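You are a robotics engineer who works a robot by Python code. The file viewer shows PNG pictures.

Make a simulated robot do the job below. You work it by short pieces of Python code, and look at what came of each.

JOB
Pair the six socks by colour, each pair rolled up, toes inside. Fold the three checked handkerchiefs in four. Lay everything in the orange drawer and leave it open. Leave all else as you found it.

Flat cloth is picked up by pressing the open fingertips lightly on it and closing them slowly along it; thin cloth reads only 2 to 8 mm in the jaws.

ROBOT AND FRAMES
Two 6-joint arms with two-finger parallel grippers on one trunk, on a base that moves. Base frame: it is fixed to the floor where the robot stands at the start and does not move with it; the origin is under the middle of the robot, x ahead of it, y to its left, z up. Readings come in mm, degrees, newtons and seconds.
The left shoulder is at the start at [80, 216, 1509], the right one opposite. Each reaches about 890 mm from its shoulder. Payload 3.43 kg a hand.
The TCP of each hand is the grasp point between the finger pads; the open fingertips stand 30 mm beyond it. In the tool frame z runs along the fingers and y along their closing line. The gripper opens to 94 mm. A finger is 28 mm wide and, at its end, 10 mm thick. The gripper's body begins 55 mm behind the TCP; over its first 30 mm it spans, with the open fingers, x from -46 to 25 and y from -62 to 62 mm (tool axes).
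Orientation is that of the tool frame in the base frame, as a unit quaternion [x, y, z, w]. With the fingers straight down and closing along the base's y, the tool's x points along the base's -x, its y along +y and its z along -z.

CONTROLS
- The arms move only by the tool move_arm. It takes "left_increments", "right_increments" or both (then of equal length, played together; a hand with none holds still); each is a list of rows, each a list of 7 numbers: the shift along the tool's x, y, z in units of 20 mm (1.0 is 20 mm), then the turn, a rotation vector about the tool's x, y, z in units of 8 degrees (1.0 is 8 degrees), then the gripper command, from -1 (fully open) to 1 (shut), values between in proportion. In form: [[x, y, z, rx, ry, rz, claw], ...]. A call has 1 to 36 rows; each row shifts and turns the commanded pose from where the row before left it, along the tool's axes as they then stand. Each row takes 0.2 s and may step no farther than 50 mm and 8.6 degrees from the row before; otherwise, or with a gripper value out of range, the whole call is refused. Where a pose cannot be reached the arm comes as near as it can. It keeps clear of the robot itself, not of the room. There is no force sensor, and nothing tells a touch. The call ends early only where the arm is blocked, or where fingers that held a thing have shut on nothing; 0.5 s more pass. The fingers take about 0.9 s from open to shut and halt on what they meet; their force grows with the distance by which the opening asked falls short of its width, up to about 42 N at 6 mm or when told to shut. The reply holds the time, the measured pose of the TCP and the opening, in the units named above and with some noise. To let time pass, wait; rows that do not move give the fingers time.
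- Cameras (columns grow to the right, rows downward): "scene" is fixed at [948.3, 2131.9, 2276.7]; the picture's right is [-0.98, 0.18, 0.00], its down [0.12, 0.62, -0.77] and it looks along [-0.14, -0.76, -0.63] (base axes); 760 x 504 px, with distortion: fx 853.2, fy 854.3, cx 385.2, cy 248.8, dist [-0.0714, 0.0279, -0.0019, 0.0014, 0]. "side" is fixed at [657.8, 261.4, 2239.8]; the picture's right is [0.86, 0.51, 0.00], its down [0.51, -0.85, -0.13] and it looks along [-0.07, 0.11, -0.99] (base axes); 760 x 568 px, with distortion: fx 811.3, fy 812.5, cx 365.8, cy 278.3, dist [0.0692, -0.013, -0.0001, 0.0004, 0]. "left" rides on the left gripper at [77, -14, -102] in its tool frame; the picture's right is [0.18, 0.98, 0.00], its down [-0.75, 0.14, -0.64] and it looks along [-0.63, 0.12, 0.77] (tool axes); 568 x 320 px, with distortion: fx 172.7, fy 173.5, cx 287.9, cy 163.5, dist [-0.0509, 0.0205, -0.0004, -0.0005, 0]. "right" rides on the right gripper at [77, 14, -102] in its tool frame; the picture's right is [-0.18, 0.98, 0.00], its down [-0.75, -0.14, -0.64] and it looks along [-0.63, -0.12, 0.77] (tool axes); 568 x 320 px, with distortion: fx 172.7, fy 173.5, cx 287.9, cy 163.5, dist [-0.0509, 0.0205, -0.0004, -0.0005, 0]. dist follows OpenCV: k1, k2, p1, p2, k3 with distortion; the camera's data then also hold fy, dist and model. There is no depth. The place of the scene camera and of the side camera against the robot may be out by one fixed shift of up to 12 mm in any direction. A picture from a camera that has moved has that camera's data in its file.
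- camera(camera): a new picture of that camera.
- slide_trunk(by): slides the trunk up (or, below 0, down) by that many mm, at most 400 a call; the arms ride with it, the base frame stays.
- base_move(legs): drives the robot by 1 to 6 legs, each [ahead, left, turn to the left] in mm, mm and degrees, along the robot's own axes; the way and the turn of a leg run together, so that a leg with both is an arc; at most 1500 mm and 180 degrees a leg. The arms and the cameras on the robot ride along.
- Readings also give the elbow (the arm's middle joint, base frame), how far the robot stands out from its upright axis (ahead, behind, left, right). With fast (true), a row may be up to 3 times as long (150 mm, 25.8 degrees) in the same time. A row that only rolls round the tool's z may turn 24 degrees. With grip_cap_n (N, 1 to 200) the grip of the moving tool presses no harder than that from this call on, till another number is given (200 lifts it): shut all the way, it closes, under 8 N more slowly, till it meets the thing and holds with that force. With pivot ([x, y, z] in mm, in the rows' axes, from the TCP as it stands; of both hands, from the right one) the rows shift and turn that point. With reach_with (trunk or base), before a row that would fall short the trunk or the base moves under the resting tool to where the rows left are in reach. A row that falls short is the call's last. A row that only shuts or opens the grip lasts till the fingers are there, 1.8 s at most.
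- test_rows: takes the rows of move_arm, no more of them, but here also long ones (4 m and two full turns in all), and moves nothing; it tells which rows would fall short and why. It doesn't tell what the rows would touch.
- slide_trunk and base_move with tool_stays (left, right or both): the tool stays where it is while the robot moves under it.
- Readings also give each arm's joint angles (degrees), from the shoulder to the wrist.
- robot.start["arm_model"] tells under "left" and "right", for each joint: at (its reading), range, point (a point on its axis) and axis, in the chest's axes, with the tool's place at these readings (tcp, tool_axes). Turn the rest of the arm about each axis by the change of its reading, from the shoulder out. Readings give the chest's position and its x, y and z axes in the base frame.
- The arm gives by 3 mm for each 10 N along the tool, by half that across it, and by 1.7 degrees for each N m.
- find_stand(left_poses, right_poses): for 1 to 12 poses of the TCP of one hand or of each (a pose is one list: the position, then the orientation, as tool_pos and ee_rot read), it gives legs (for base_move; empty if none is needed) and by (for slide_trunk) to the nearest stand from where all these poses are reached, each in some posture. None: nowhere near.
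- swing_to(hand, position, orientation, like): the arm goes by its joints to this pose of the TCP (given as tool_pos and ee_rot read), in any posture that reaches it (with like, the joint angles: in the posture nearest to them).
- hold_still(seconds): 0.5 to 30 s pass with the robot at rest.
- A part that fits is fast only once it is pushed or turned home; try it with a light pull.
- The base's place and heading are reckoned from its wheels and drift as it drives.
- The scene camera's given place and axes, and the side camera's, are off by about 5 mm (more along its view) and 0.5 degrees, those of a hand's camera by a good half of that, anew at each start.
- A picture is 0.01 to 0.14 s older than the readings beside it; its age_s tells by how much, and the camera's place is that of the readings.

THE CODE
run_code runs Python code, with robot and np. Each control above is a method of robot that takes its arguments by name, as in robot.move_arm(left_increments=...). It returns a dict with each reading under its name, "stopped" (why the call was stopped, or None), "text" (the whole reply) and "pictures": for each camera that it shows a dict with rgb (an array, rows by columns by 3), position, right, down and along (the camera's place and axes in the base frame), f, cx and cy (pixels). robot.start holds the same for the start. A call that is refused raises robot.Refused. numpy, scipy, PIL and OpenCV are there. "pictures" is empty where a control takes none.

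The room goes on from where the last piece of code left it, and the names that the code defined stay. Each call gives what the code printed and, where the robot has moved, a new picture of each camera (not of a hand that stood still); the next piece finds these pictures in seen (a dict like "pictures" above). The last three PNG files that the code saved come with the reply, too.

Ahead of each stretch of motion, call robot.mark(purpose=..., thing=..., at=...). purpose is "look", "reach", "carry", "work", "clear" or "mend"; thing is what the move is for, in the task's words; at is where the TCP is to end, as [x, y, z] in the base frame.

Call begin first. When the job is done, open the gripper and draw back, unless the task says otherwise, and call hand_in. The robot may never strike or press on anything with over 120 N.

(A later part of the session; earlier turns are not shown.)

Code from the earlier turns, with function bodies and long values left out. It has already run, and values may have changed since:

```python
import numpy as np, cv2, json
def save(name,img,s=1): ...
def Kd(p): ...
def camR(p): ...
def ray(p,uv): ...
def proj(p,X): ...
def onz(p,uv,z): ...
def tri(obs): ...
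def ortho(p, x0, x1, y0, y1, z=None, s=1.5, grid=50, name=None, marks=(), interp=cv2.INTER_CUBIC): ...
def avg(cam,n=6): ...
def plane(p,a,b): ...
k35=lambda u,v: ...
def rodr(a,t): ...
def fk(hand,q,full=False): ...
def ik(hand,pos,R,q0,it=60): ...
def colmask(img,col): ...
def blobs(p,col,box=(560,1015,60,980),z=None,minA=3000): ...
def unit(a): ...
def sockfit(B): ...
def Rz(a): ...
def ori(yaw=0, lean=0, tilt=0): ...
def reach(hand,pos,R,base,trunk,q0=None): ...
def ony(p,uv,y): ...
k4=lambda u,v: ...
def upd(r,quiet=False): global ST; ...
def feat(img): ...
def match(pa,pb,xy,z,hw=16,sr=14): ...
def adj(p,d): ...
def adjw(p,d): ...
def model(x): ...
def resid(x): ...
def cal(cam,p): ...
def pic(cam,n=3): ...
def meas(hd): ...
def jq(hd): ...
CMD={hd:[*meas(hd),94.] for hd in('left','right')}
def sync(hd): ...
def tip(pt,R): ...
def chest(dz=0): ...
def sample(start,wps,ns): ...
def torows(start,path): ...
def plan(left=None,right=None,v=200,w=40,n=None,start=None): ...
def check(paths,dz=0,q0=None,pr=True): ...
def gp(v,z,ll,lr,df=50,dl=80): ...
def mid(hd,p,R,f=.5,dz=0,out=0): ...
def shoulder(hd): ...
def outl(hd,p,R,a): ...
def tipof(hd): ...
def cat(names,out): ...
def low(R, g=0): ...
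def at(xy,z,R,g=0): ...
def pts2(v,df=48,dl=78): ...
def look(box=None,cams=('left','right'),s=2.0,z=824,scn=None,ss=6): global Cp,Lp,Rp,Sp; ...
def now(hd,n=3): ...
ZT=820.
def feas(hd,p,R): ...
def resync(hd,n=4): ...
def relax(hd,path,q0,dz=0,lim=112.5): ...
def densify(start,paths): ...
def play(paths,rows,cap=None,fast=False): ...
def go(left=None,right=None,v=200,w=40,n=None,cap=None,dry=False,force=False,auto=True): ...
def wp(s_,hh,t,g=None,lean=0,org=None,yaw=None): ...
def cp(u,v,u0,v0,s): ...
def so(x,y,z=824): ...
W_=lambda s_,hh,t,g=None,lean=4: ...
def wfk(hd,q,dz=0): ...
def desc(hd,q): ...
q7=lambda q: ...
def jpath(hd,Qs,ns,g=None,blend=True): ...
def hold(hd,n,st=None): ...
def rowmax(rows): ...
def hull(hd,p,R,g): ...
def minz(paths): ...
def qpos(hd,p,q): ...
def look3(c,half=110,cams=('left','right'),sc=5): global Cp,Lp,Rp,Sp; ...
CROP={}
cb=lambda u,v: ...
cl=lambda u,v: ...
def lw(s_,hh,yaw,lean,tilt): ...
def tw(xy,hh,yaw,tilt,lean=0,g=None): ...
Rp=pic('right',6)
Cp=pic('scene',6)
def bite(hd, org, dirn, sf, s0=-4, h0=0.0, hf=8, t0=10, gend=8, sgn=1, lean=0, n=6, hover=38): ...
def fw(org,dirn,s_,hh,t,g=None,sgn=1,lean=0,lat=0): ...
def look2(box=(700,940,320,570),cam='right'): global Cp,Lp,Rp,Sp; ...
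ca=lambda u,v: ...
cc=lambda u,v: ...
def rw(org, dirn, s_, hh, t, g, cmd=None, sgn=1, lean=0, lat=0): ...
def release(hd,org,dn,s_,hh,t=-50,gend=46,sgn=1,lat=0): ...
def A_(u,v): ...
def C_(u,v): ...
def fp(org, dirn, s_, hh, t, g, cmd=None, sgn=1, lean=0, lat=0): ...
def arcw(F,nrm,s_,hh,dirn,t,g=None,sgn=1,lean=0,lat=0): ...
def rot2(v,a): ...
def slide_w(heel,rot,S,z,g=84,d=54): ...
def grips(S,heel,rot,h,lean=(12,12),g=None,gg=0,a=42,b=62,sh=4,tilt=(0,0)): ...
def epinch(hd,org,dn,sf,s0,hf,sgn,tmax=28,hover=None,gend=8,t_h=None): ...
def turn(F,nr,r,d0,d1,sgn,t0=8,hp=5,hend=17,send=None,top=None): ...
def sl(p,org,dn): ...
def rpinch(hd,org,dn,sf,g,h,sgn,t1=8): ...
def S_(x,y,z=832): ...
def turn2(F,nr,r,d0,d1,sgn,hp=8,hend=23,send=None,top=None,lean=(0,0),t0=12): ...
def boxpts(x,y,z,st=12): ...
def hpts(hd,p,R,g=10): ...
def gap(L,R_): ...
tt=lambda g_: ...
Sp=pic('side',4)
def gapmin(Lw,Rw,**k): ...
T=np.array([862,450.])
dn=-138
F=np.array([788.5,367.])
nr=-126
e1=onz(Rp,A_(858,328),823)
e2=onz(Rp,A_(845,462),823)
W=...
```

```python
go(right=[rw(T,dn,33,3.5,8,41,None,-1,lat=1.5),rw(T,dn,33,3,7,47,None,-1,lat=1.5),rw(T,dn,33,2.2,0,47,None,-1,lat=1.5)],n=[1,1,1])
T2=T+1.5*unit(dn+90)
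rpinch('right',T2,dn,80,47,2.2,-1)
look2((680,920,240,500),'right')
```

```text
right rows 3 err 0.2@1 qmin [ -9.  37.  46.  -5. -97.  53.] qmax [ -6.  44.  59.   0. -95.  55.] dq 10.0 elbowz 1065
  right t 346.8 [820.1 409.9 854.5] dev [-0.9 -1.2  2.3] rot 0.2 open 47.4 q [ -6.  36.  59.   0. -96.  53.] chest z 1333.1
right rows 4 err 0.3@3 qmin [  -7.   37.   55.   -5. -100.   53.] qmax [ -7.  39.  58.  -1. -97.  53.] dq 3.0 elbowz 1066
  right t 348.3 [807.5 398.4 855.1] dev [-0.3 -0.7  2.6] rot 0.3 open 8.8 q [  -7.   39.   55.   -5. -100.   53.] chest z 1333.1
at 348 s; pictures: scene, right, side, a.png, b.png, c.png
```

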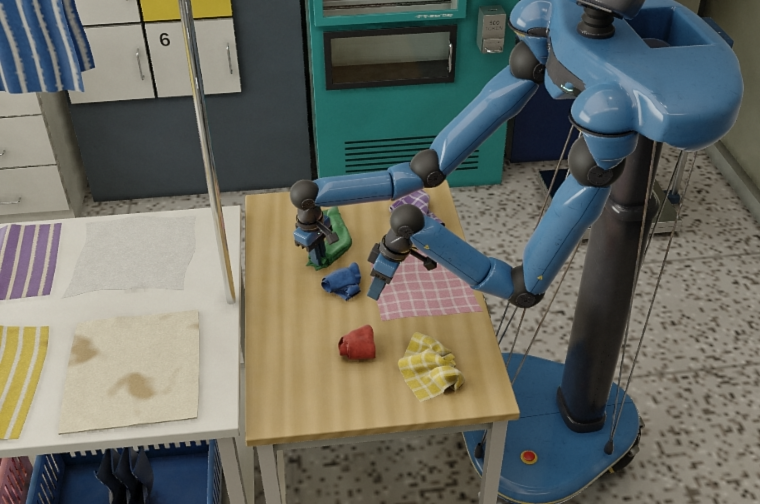

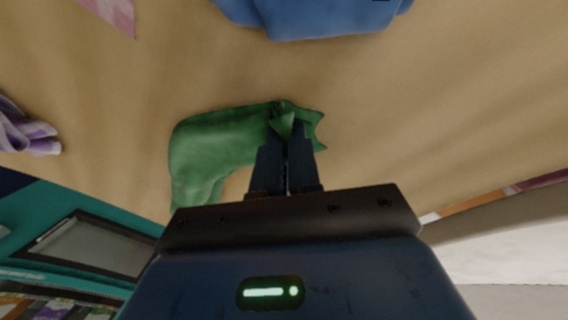

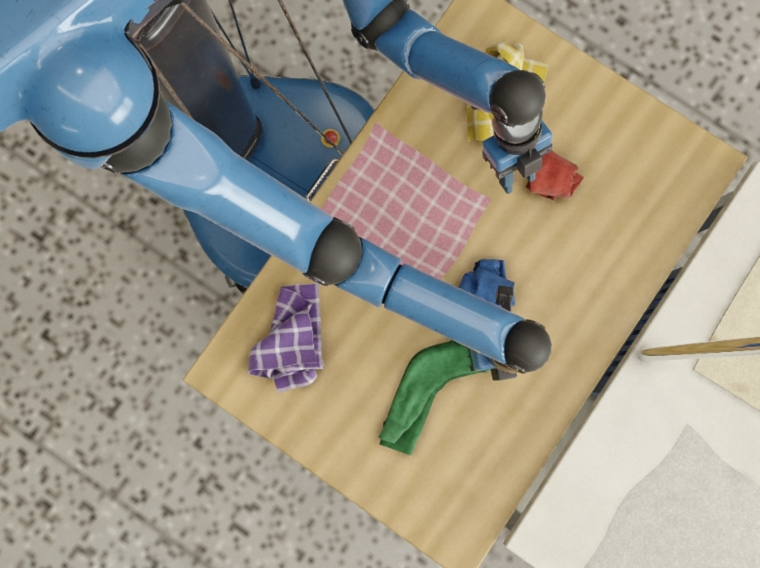

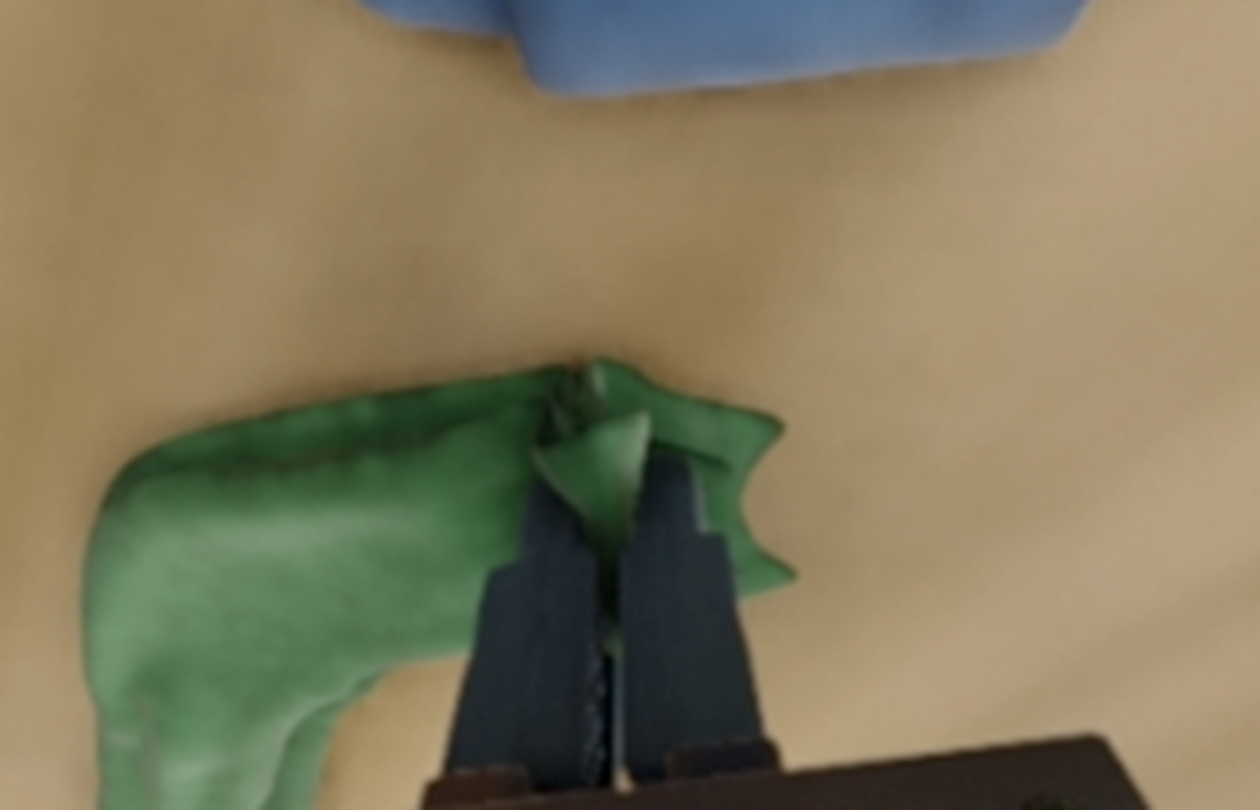

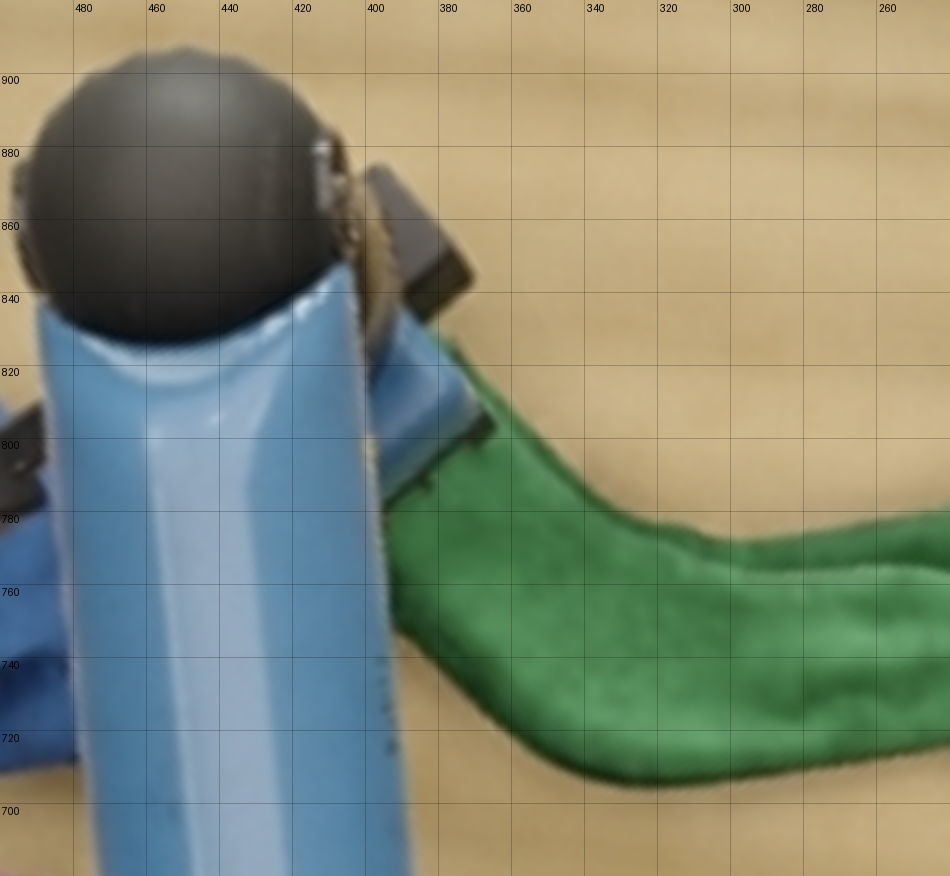

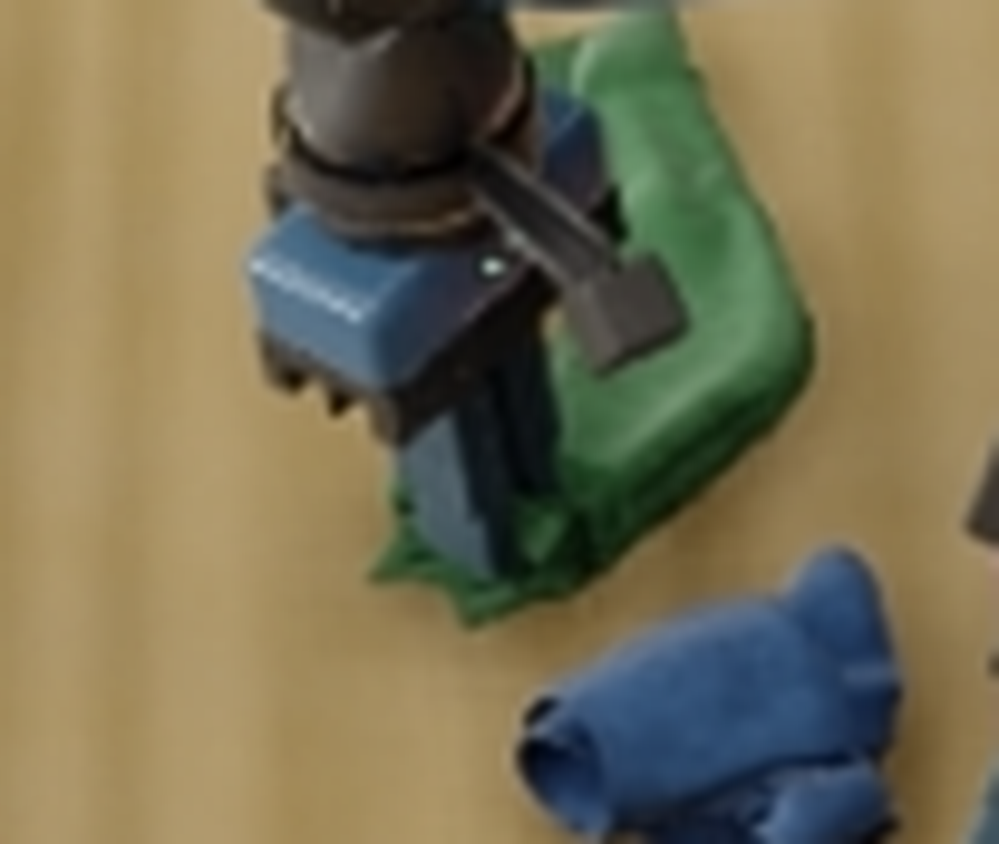

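```python
robot.mark(purpose='work',thing='green pair of socks',at=[753,300,859])
F=np.array([781,358.5]);nr=-122
W=turn2(F,nr,44,-138,-102,-1,hp=5,hend=20,send=44,top=47,t0=10)
go(right=W,n=[2,2,3,3,2])
look2((680,920,200,460),'right')
```

```text
right rows 12 err 0.1@0 qmin [  -7.   22.   58.   -5. -105.   -7.] qmax [  23.   38.   86.   48. -100.   52.] dq 9.0 elbowz 1012
  right t 351.1 [752.7 298.1 861. ] dev [-0.3 -1.3  0.9] rot 0.3 open 8.7 q [  23.   25.   67.   48. -101.   -6.] chest z 1333.1
at 351 s; pictures: scene, right, side, a.png, b.png, c.png
```

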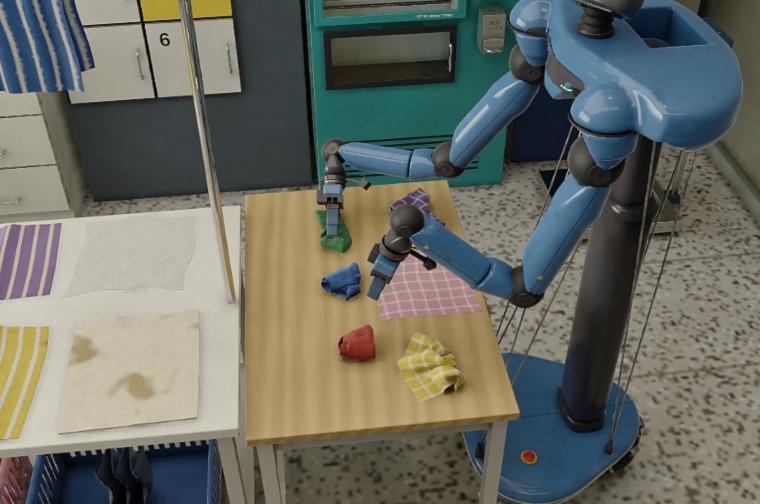

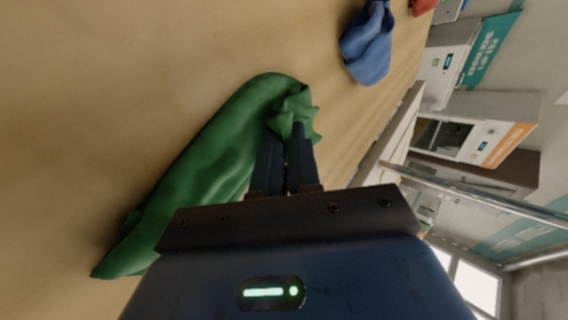

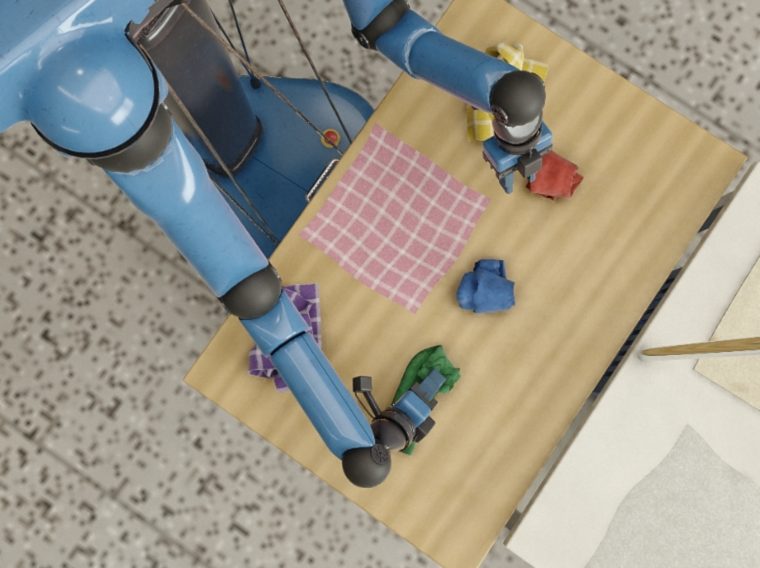

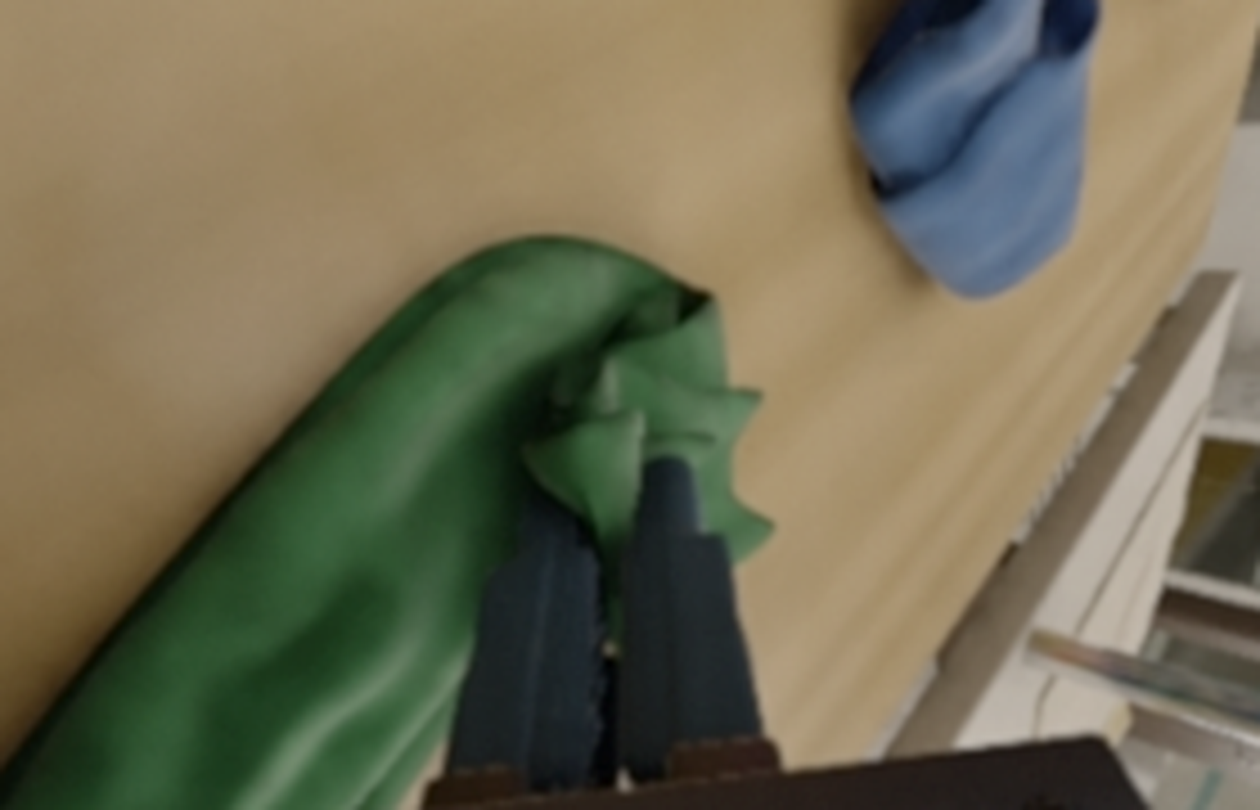

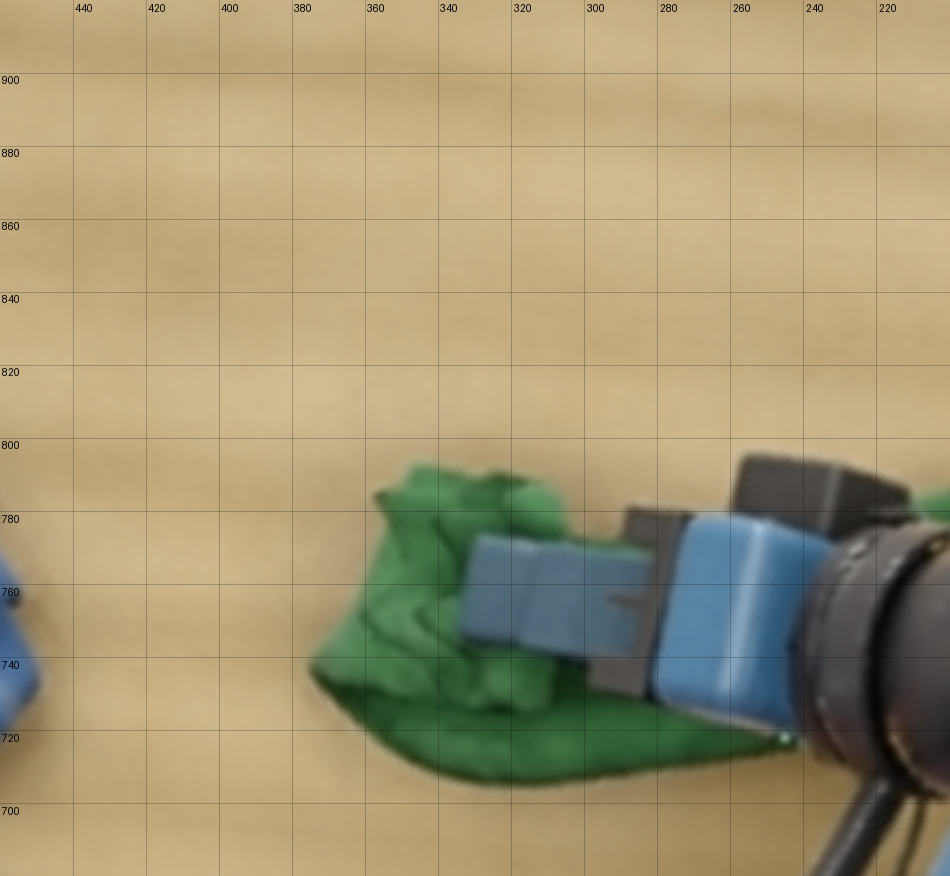

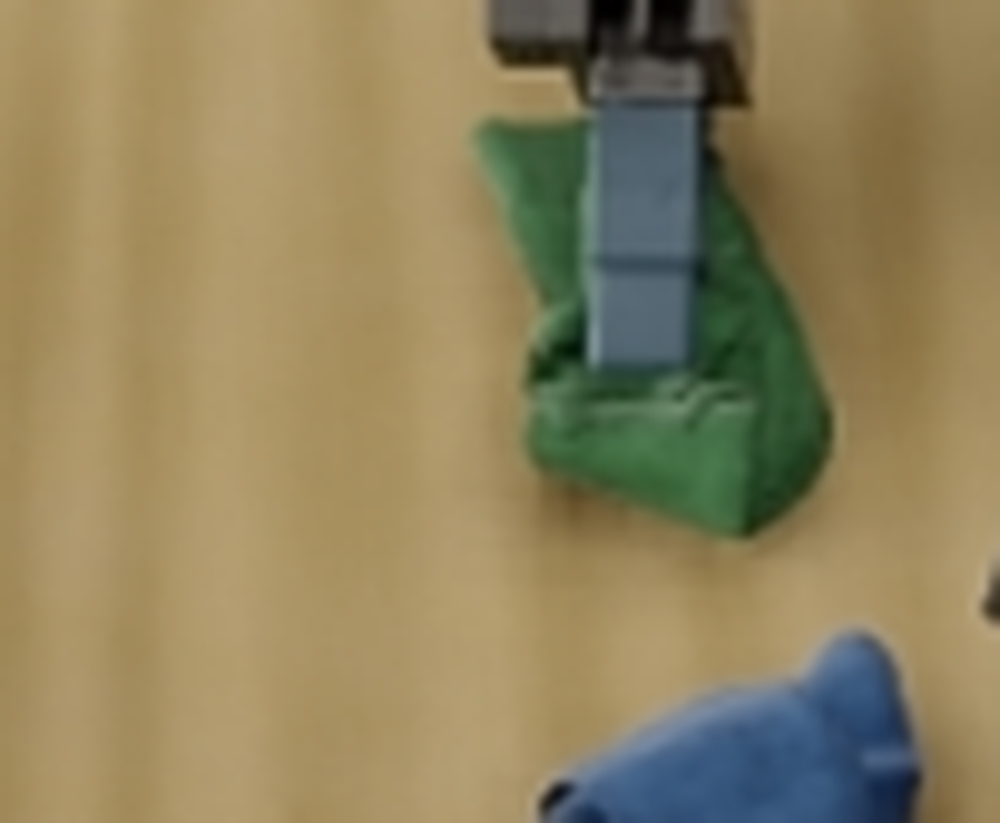

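```python
robot.mark(purpose='clear',thing='green pair of socks',at=[748,285,895])
p,R=CMD['right'][:2];E=(p+30*R[:,2])[:2];de=-102;print(E)
W=[fp(E,de,7,17,-49,18,20,-1),fp(E,de,13,18,-49,32,34,-1),fp(E,de,24,20,-46,44,46,-1),fp(E,de,42,30,-34,56,None,-1),fp(E,de,58,44,-15,66,None,-1)]
go(right=W,n=[1,2,2,2,3])
look2((680,920,160,420),'right')
```

```text
[757.7 321.2]
right rows 10 err 0.1@4 qmin [  13.   25.   67.   16. -111.   -7.] qmax [  24.   26.   86.   49. -101.    3.] dq 7.0 elbowz 1020
  right t 353.7 [750.  287.4 902. ] dev [-0.6 -0.6  0.5] rot 0.3 open 65.7 q [  13.   25.   86.   16. -111.    3.] chest z 1333.1
at 354 s; pictures: scene, right, side, a.png, b.png, c.png
```

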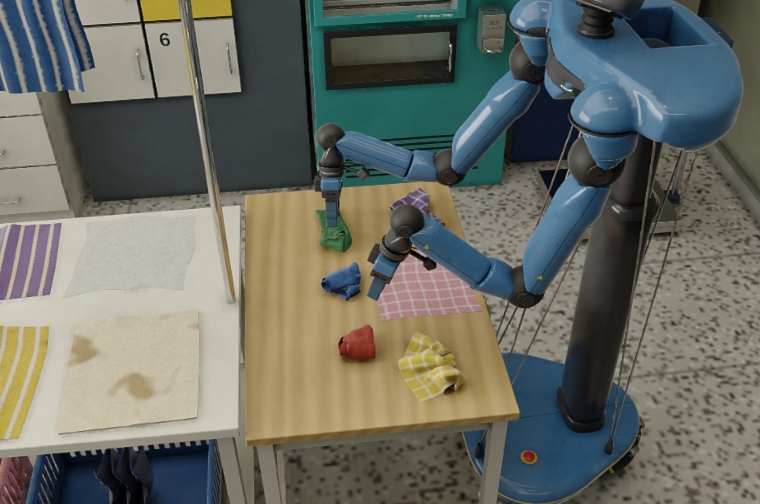

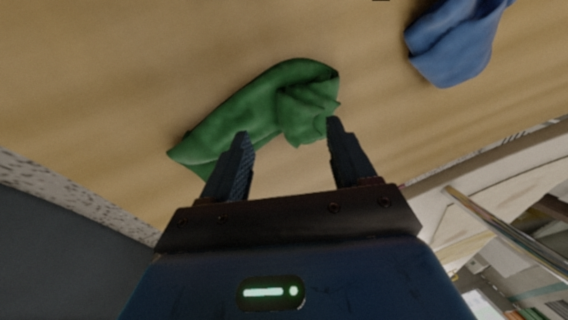

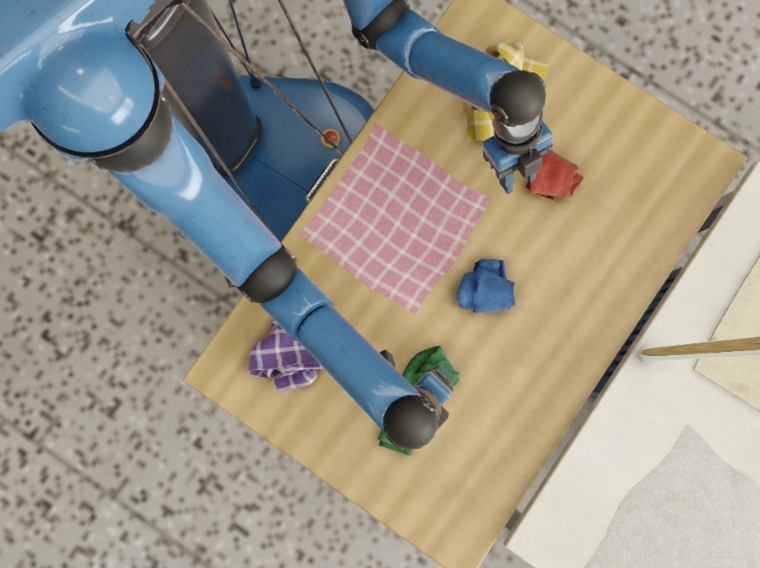

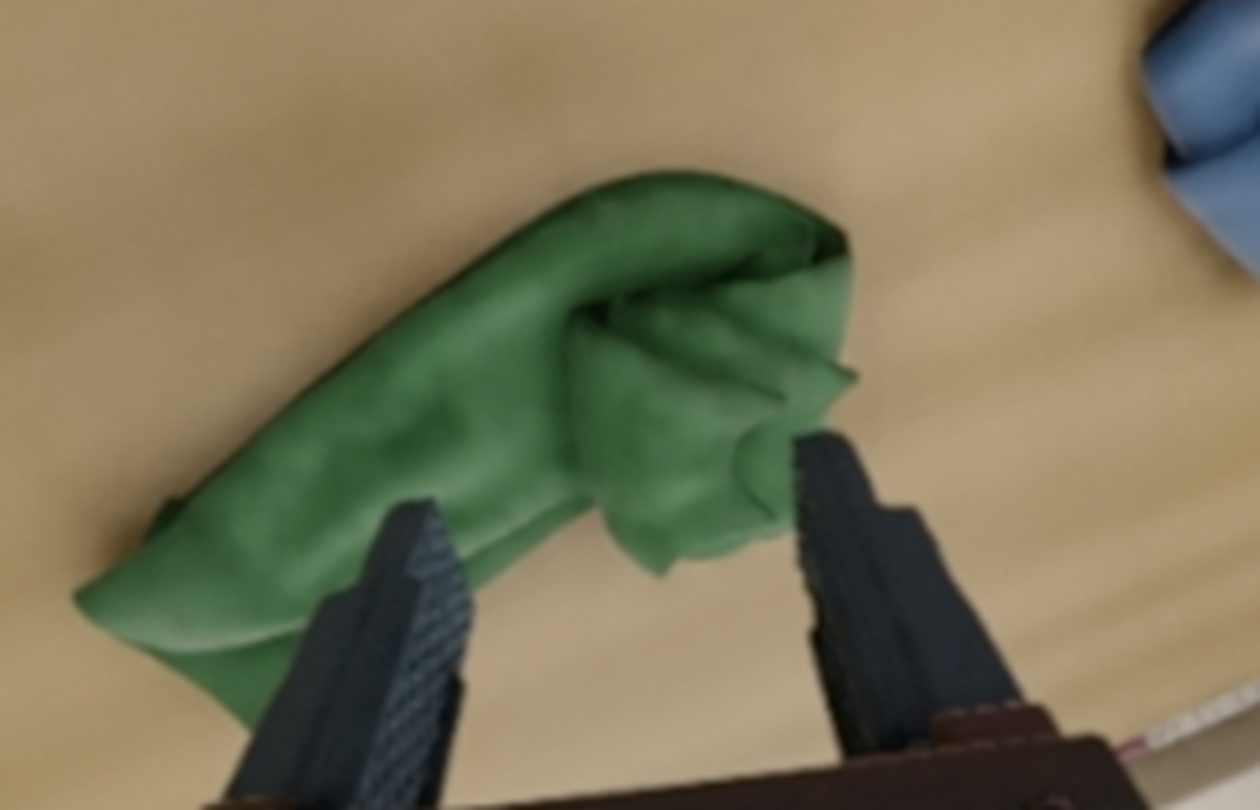

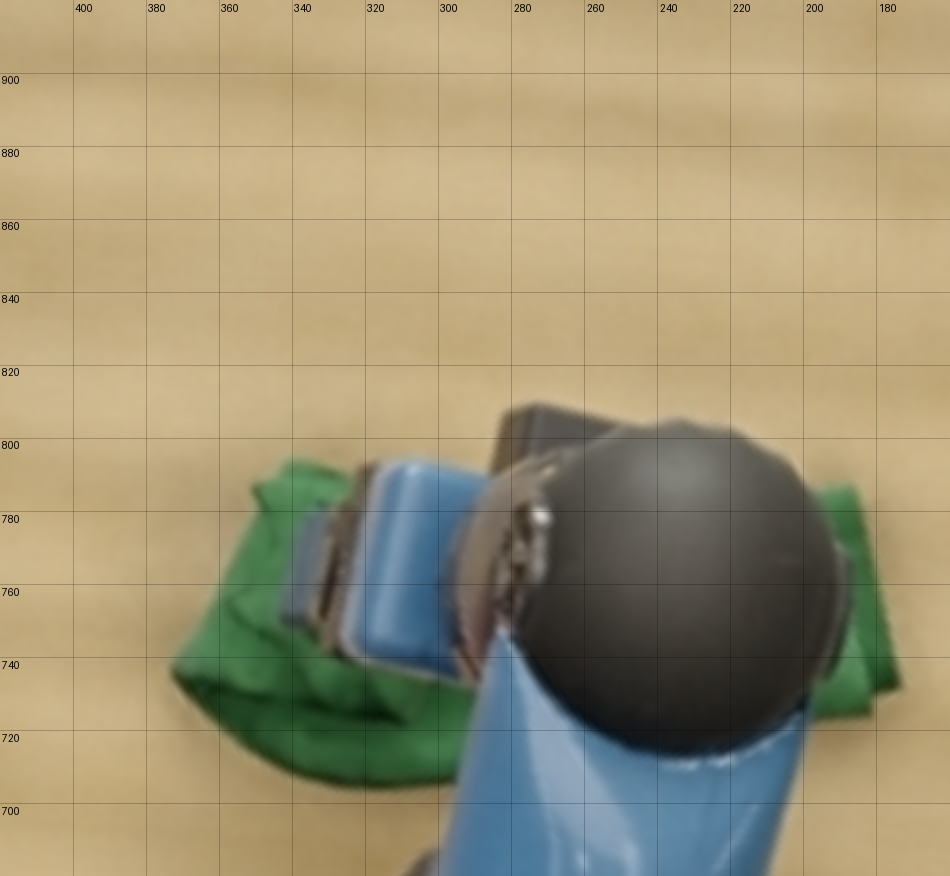

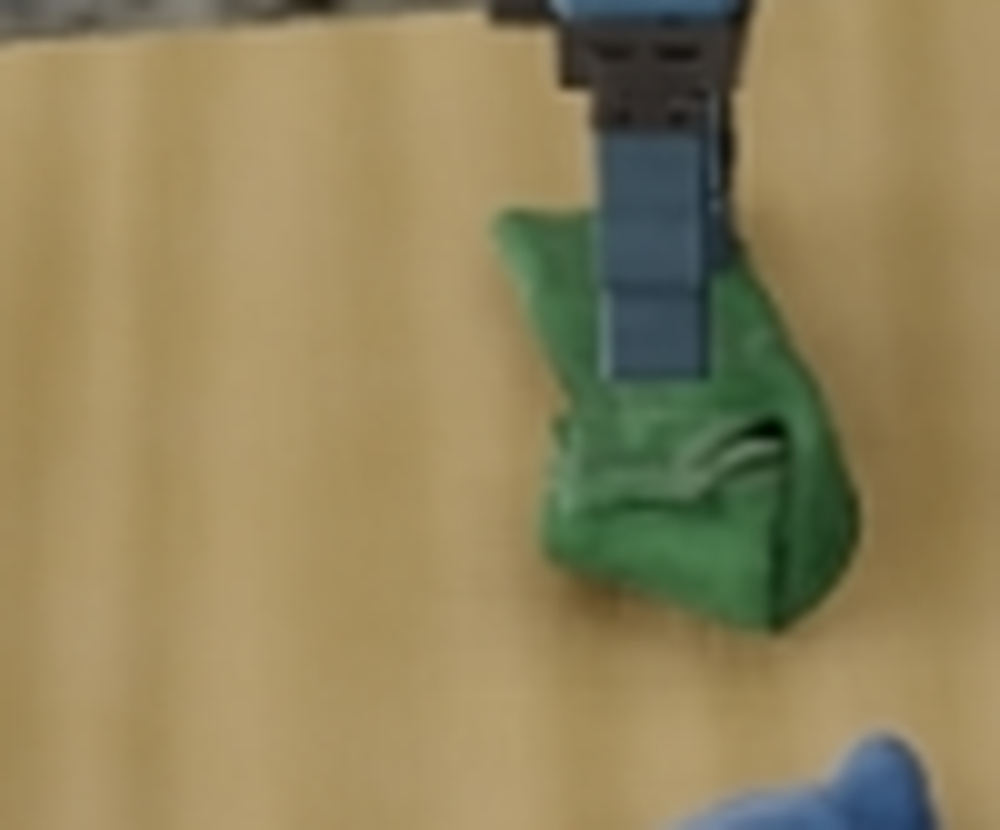

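```python
O=np.array([764,359.]);dn=-105
def T3(obs):
    X,e=tri(obs);return X.round(1),sl(X,O,dn),'h %.0f'%(X[2]-ZT),e
print('lower near ear',T3([(Rp,A_(858,377)),(Sp,S_(754,358)),(Cp,C_(690,497))]))
print('lower far ear',T3([(Sp,S_(786,351)),(Cp,C_(572,515))]))
print('upper near ear',T3([(Rp,A_(785,398)),(Cp,C_(680,470))]))
print('loop near',T3([(Rp,A_(848,245)),(Sp,S_(736,373)),(Cp,C_(775,615))]))
print('front near',T3([(Rp,A_(578,312)),(Sp,S_(724,305))]))
print('front far',T3([(Rp,A_(663,575)),(Cp,C_(555,425))]))
save('a.png',np.clip(255*(Rp['rgb'][50:160,250:360]/255.)**.6,0,255),9)
u0,v0,s_=CROP['c'];save('c.png',np.clip(255*(Cp['rgb'][v0+25:v0+75,u0+50:u0+105]/255.)**.7,0,255),18)
```

```text
lower near ear (array([753.5, 355. , 859.1]), (6.5, -9.1), 'h 39', [np.float64(0.9), np.float64(1.7), np.float64(0.9)])
lower far ear (array([784.8, 349.4, 853.3]), (3.9, 22.6), 'h 33', [np.float64(0.8), np.float64(0.8)])
upper near ear (array([753.9, 338.9, 855.2]), (22.0, -4.5), 'h 35', [np.float64(1.2), np.float64(1.2)])
loop near (array([736.7, 372. , 829.9]), (-5.5, -29.7), 'h 10', [np.float64(2.6), np.float64(1.3), np.float64(1.6)])
front near (array([723.6, 306.4, 834.1]), (61.2, -25.4), 'h 14', [np.float64(1.5), np.float64(1.5)])
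front far (array([784.9, 300.5, 846.5]), (51.1, 35.4), 'h 27', [np.float64(0.8), np.float64(0.8)])
at 354 s; pictures: a.png, c.png
```

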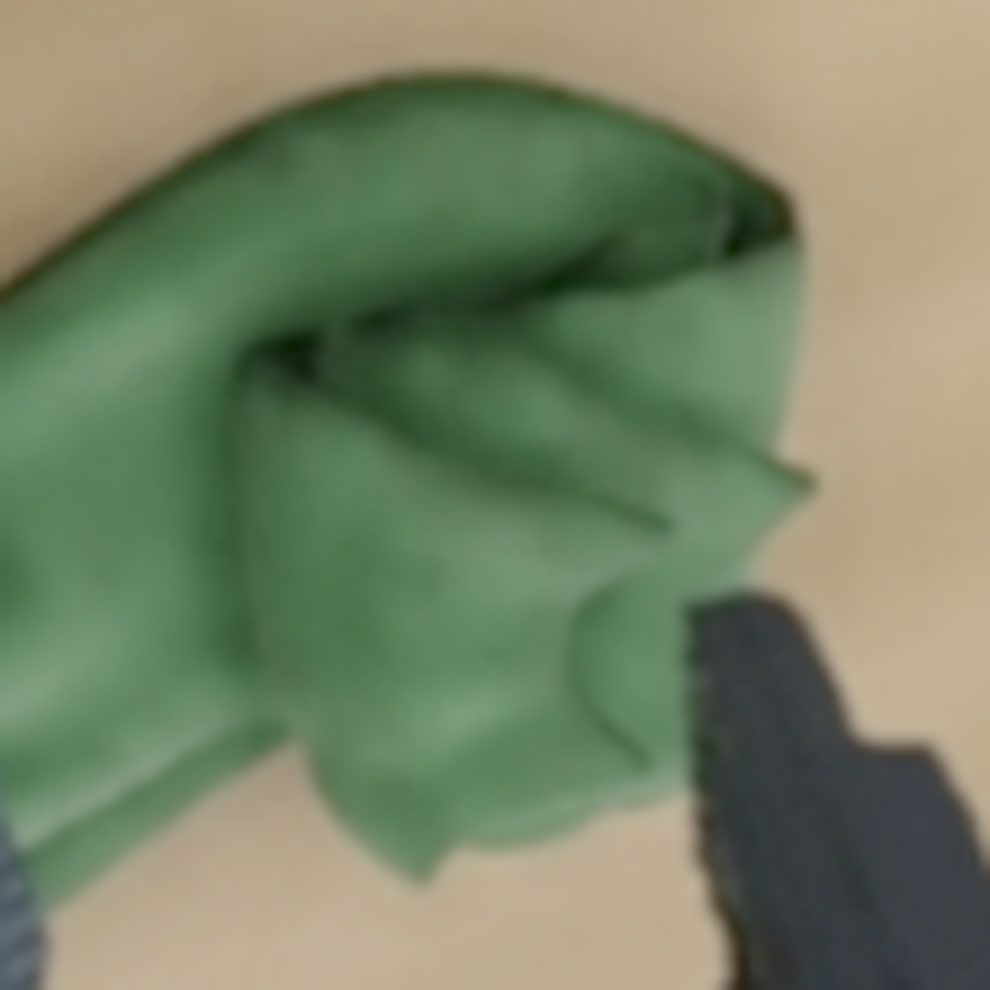

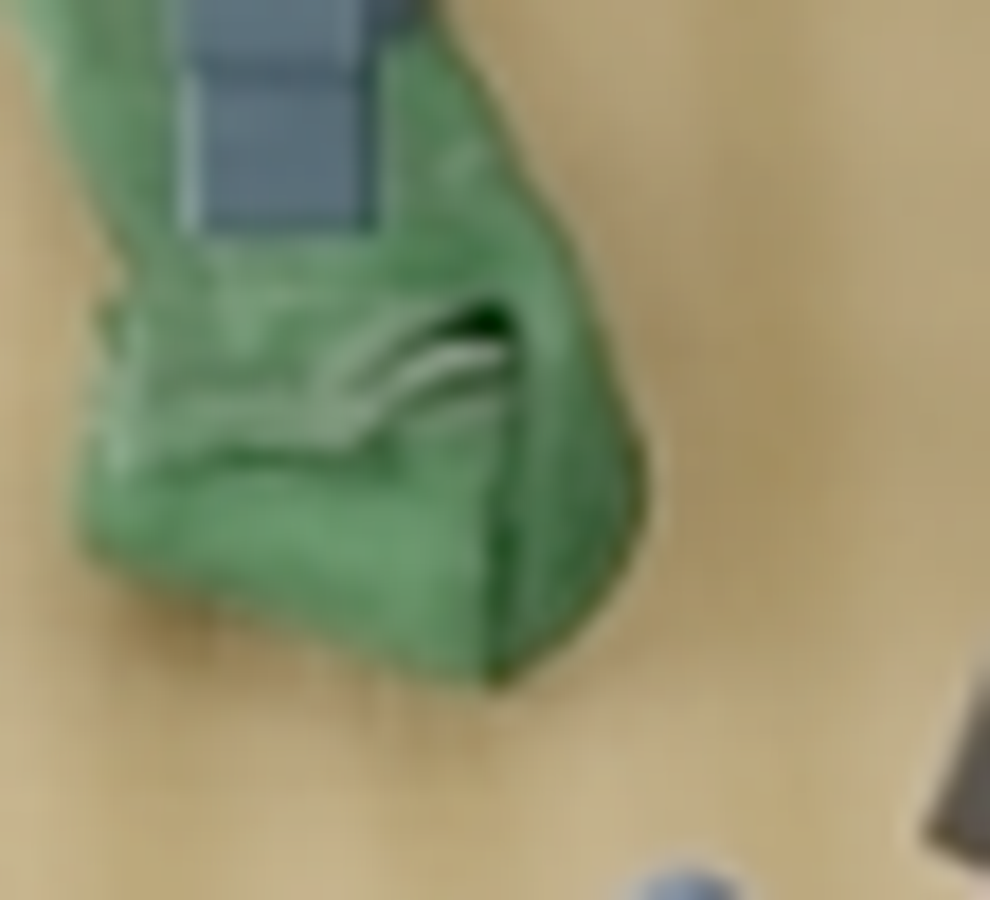

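```python
robot.mark(purpose='mend',thing='green pair of socks',at=[748,290,880])
dn=-104;la=6
W=[fp(O,dn,55,56,-8,48,None,-1,lat=la),fp(O,dn,0,52,-4,30,None,-1,lat=la),fp(O,dn,-19,36,-2,24,None,-1,lat=la),fp(O,dn,-12,25.5,-3,24,None,-1,lat=la),
   fp(O,dn,25,25,-4,30,None,-1,lat=la),fp(O,dn,62,26,-4,48,None,-1,lat=4),fp(O,dn,112,30,0,82,None,-1,lat=3)]
go(right=W,n=[2,2,1,1,3,3,3])
look2((680,920,160,420),'right')
```

```text
right rows 15 err 0.2@5 qmin [  -3.   24.   79.    0. -111.    6.] qmax [  10.   28.   87.   12. -105.   17.] dq 4.0 elbowz 1019
  right t 357.1 [748.4 287.9 880.4] dev [-1.3 -1.5  0.4] rot 0.3 open 81.8 q [   7.   24.   84.    0. -109.    6.] chest z 1333.1
at 357 s; pictures: scene, right, side, a.png, b.png, c.png
```

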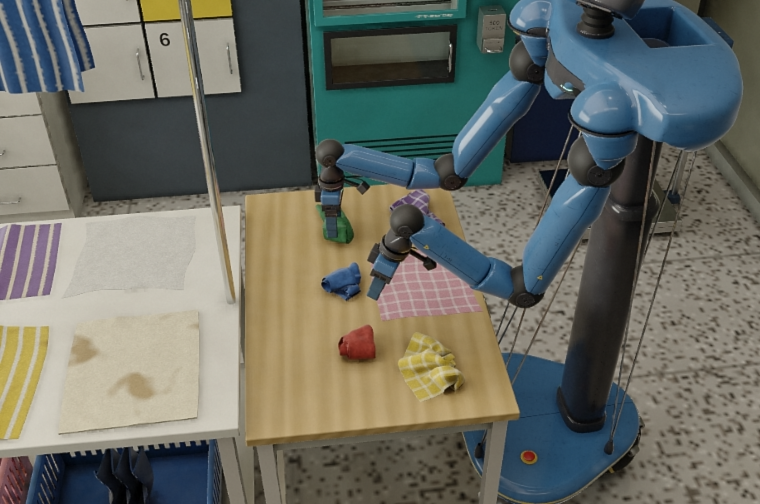

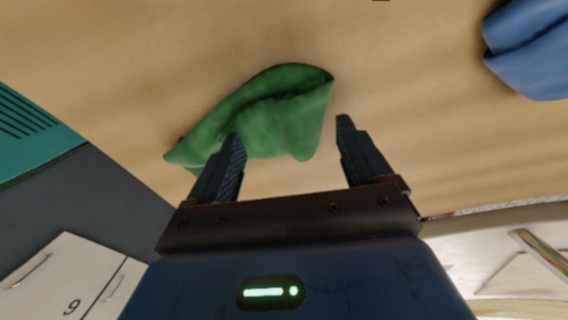

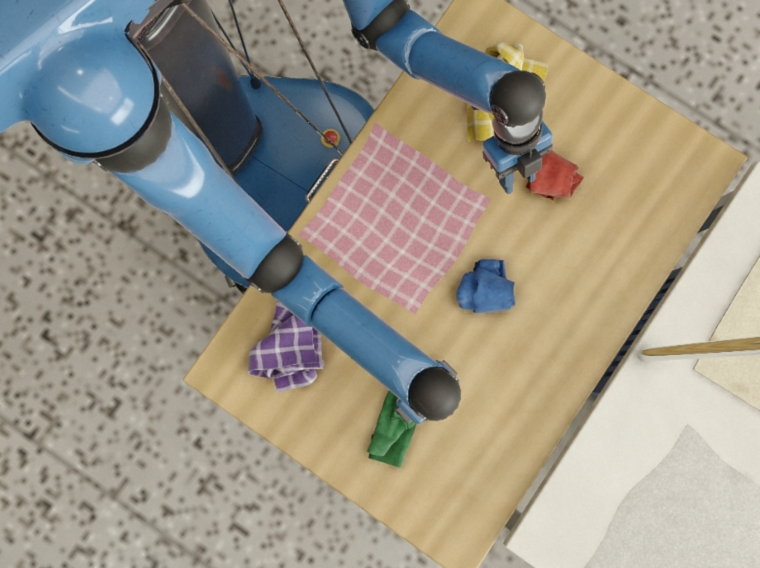

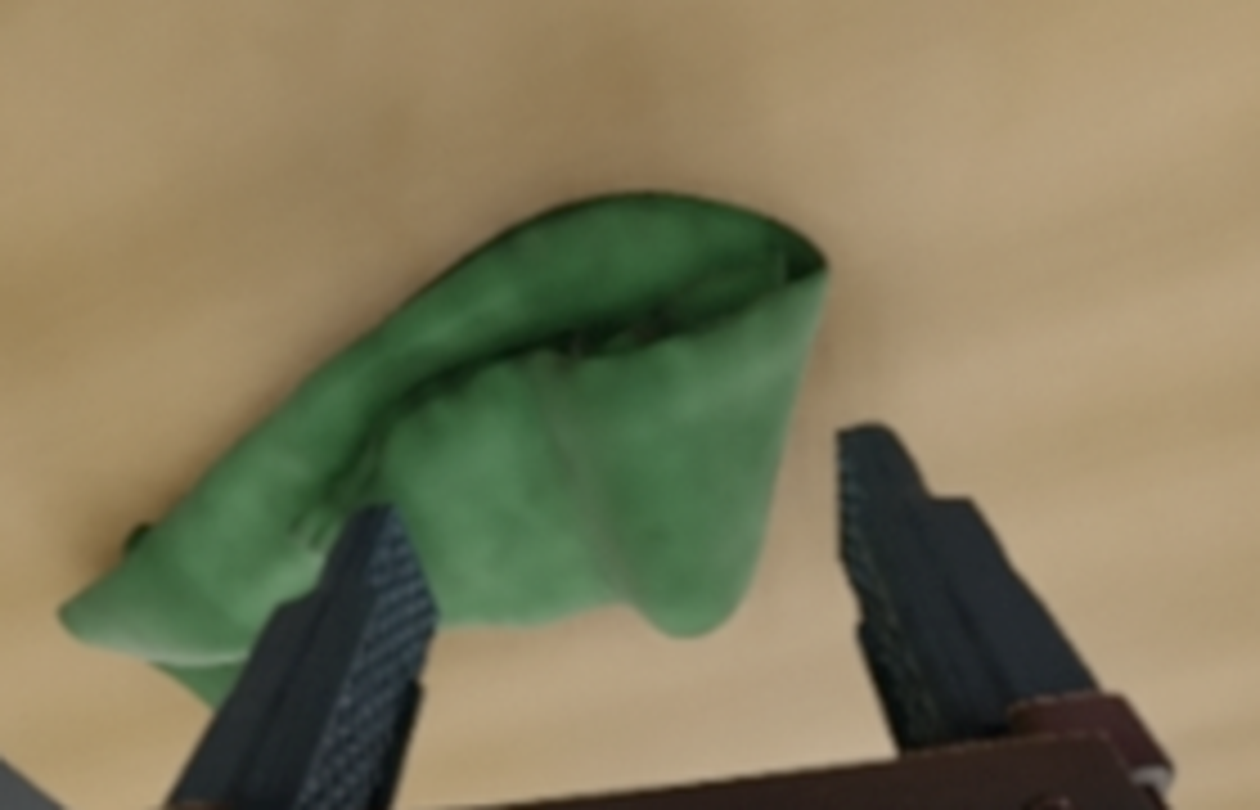

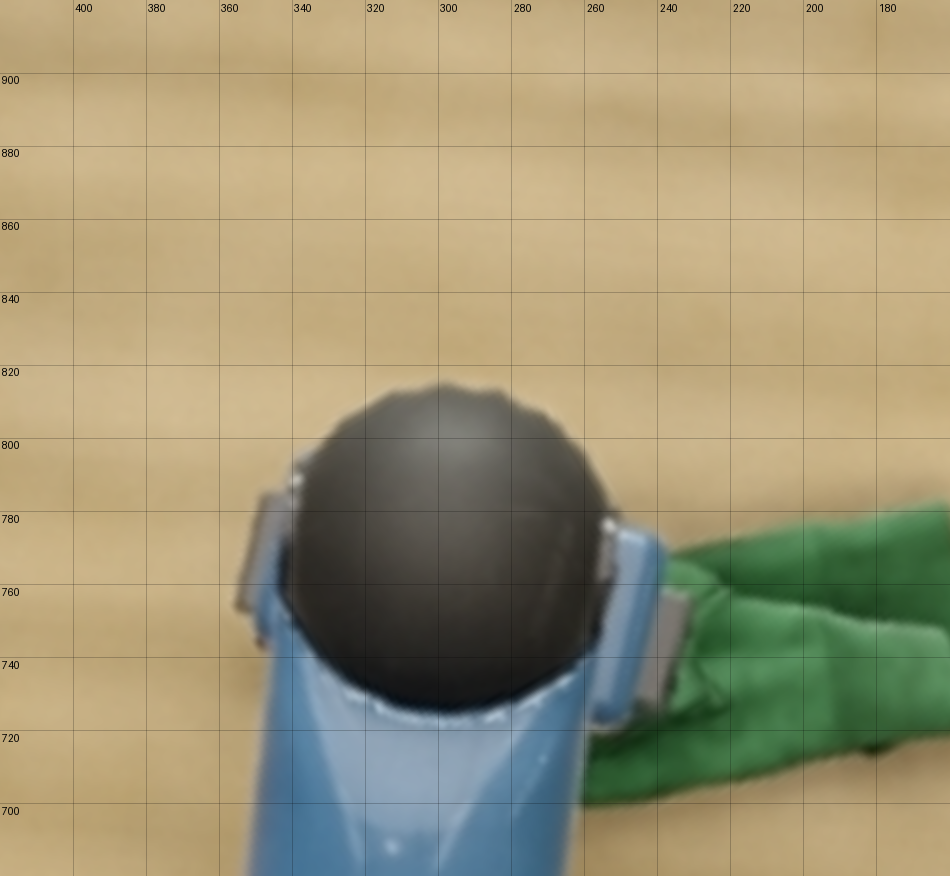

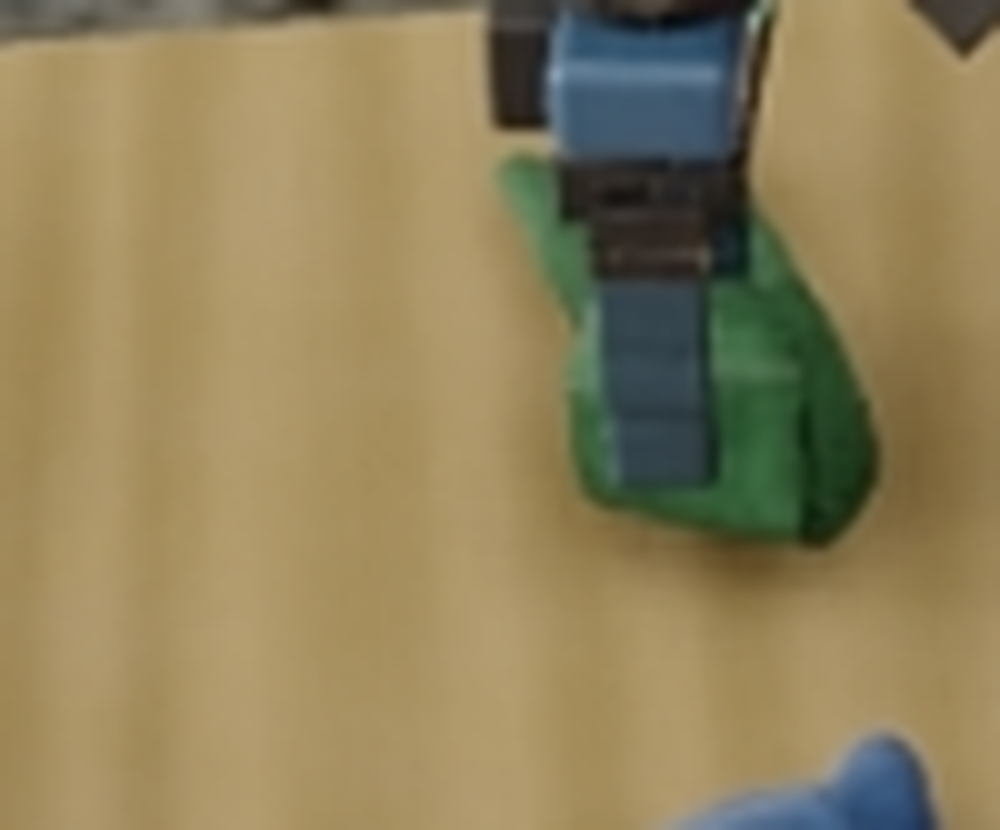

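```python
print('loop near',tri([(Rp,A_(828,265)),(Cp,C_(805,535))]))
print('loop far',tri([(Rp,A_(740,600)),(Cp,C_(590,490))]))
print('loop far top',tri([(Rp,A_(690,638)),(Cp,C_(580,440))]))
for uv in [(595,500),(700,527),(800,543)]:print(uv,[onz(Cp,C_(*uv),z).round(1) for z in (824,830)])
print('ear near',tri([(Rp,A_(308,540)),(Sp,S_(727,222))]))
print('ear near2',tri([(Rp,A_(292,528)),(Sp,S_(727,222))]))
ortho(Sp,680,820,130,290,z=832,s=6,grid=20,name='b.png')
save('a.png',np.clip(255*(Rp['rgb'][70:190,160:290]/255.)**.6,0,255),8)
Lp=pic('left',4);save('c.png',np.clip(255*(Lp['rgb'][110:190,50:170]/255.)**.7,0,255),9)
```

```text
loop near (array([723.4, 341.5, 831.2]), [np.float64(1.1), np.float64(1.1)])
loop far (array([781.1, 305.8, 832.7]), [np.float64(6.7), np.float64(6.7)])
loop far top (array([781.3, 292.9, 840.2]), [np.float64(6.5), np.float64(6.5)])
(595, 500) [array([775.3, 307.6, 824. ]), array([776. , 315.1, 830. ])]
(700, 527) [array([748.8, 324.6, 824. ]), array([749.6, 332. , 830. ])]
(800, 543) [array([723.2, 336.5, 824. ]), array([724.1, 343.8, 830. ])]
ear near (array([727.8, 222.8, 840.5]), [np.float64(1.3), np.float64(1.3)])
ear near2 (array([726. , 221.9, 839.9]), [np.float64(0.7), np.float64(0.7)])
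at 357 s; pictures: b.png, a.png, c.png
```

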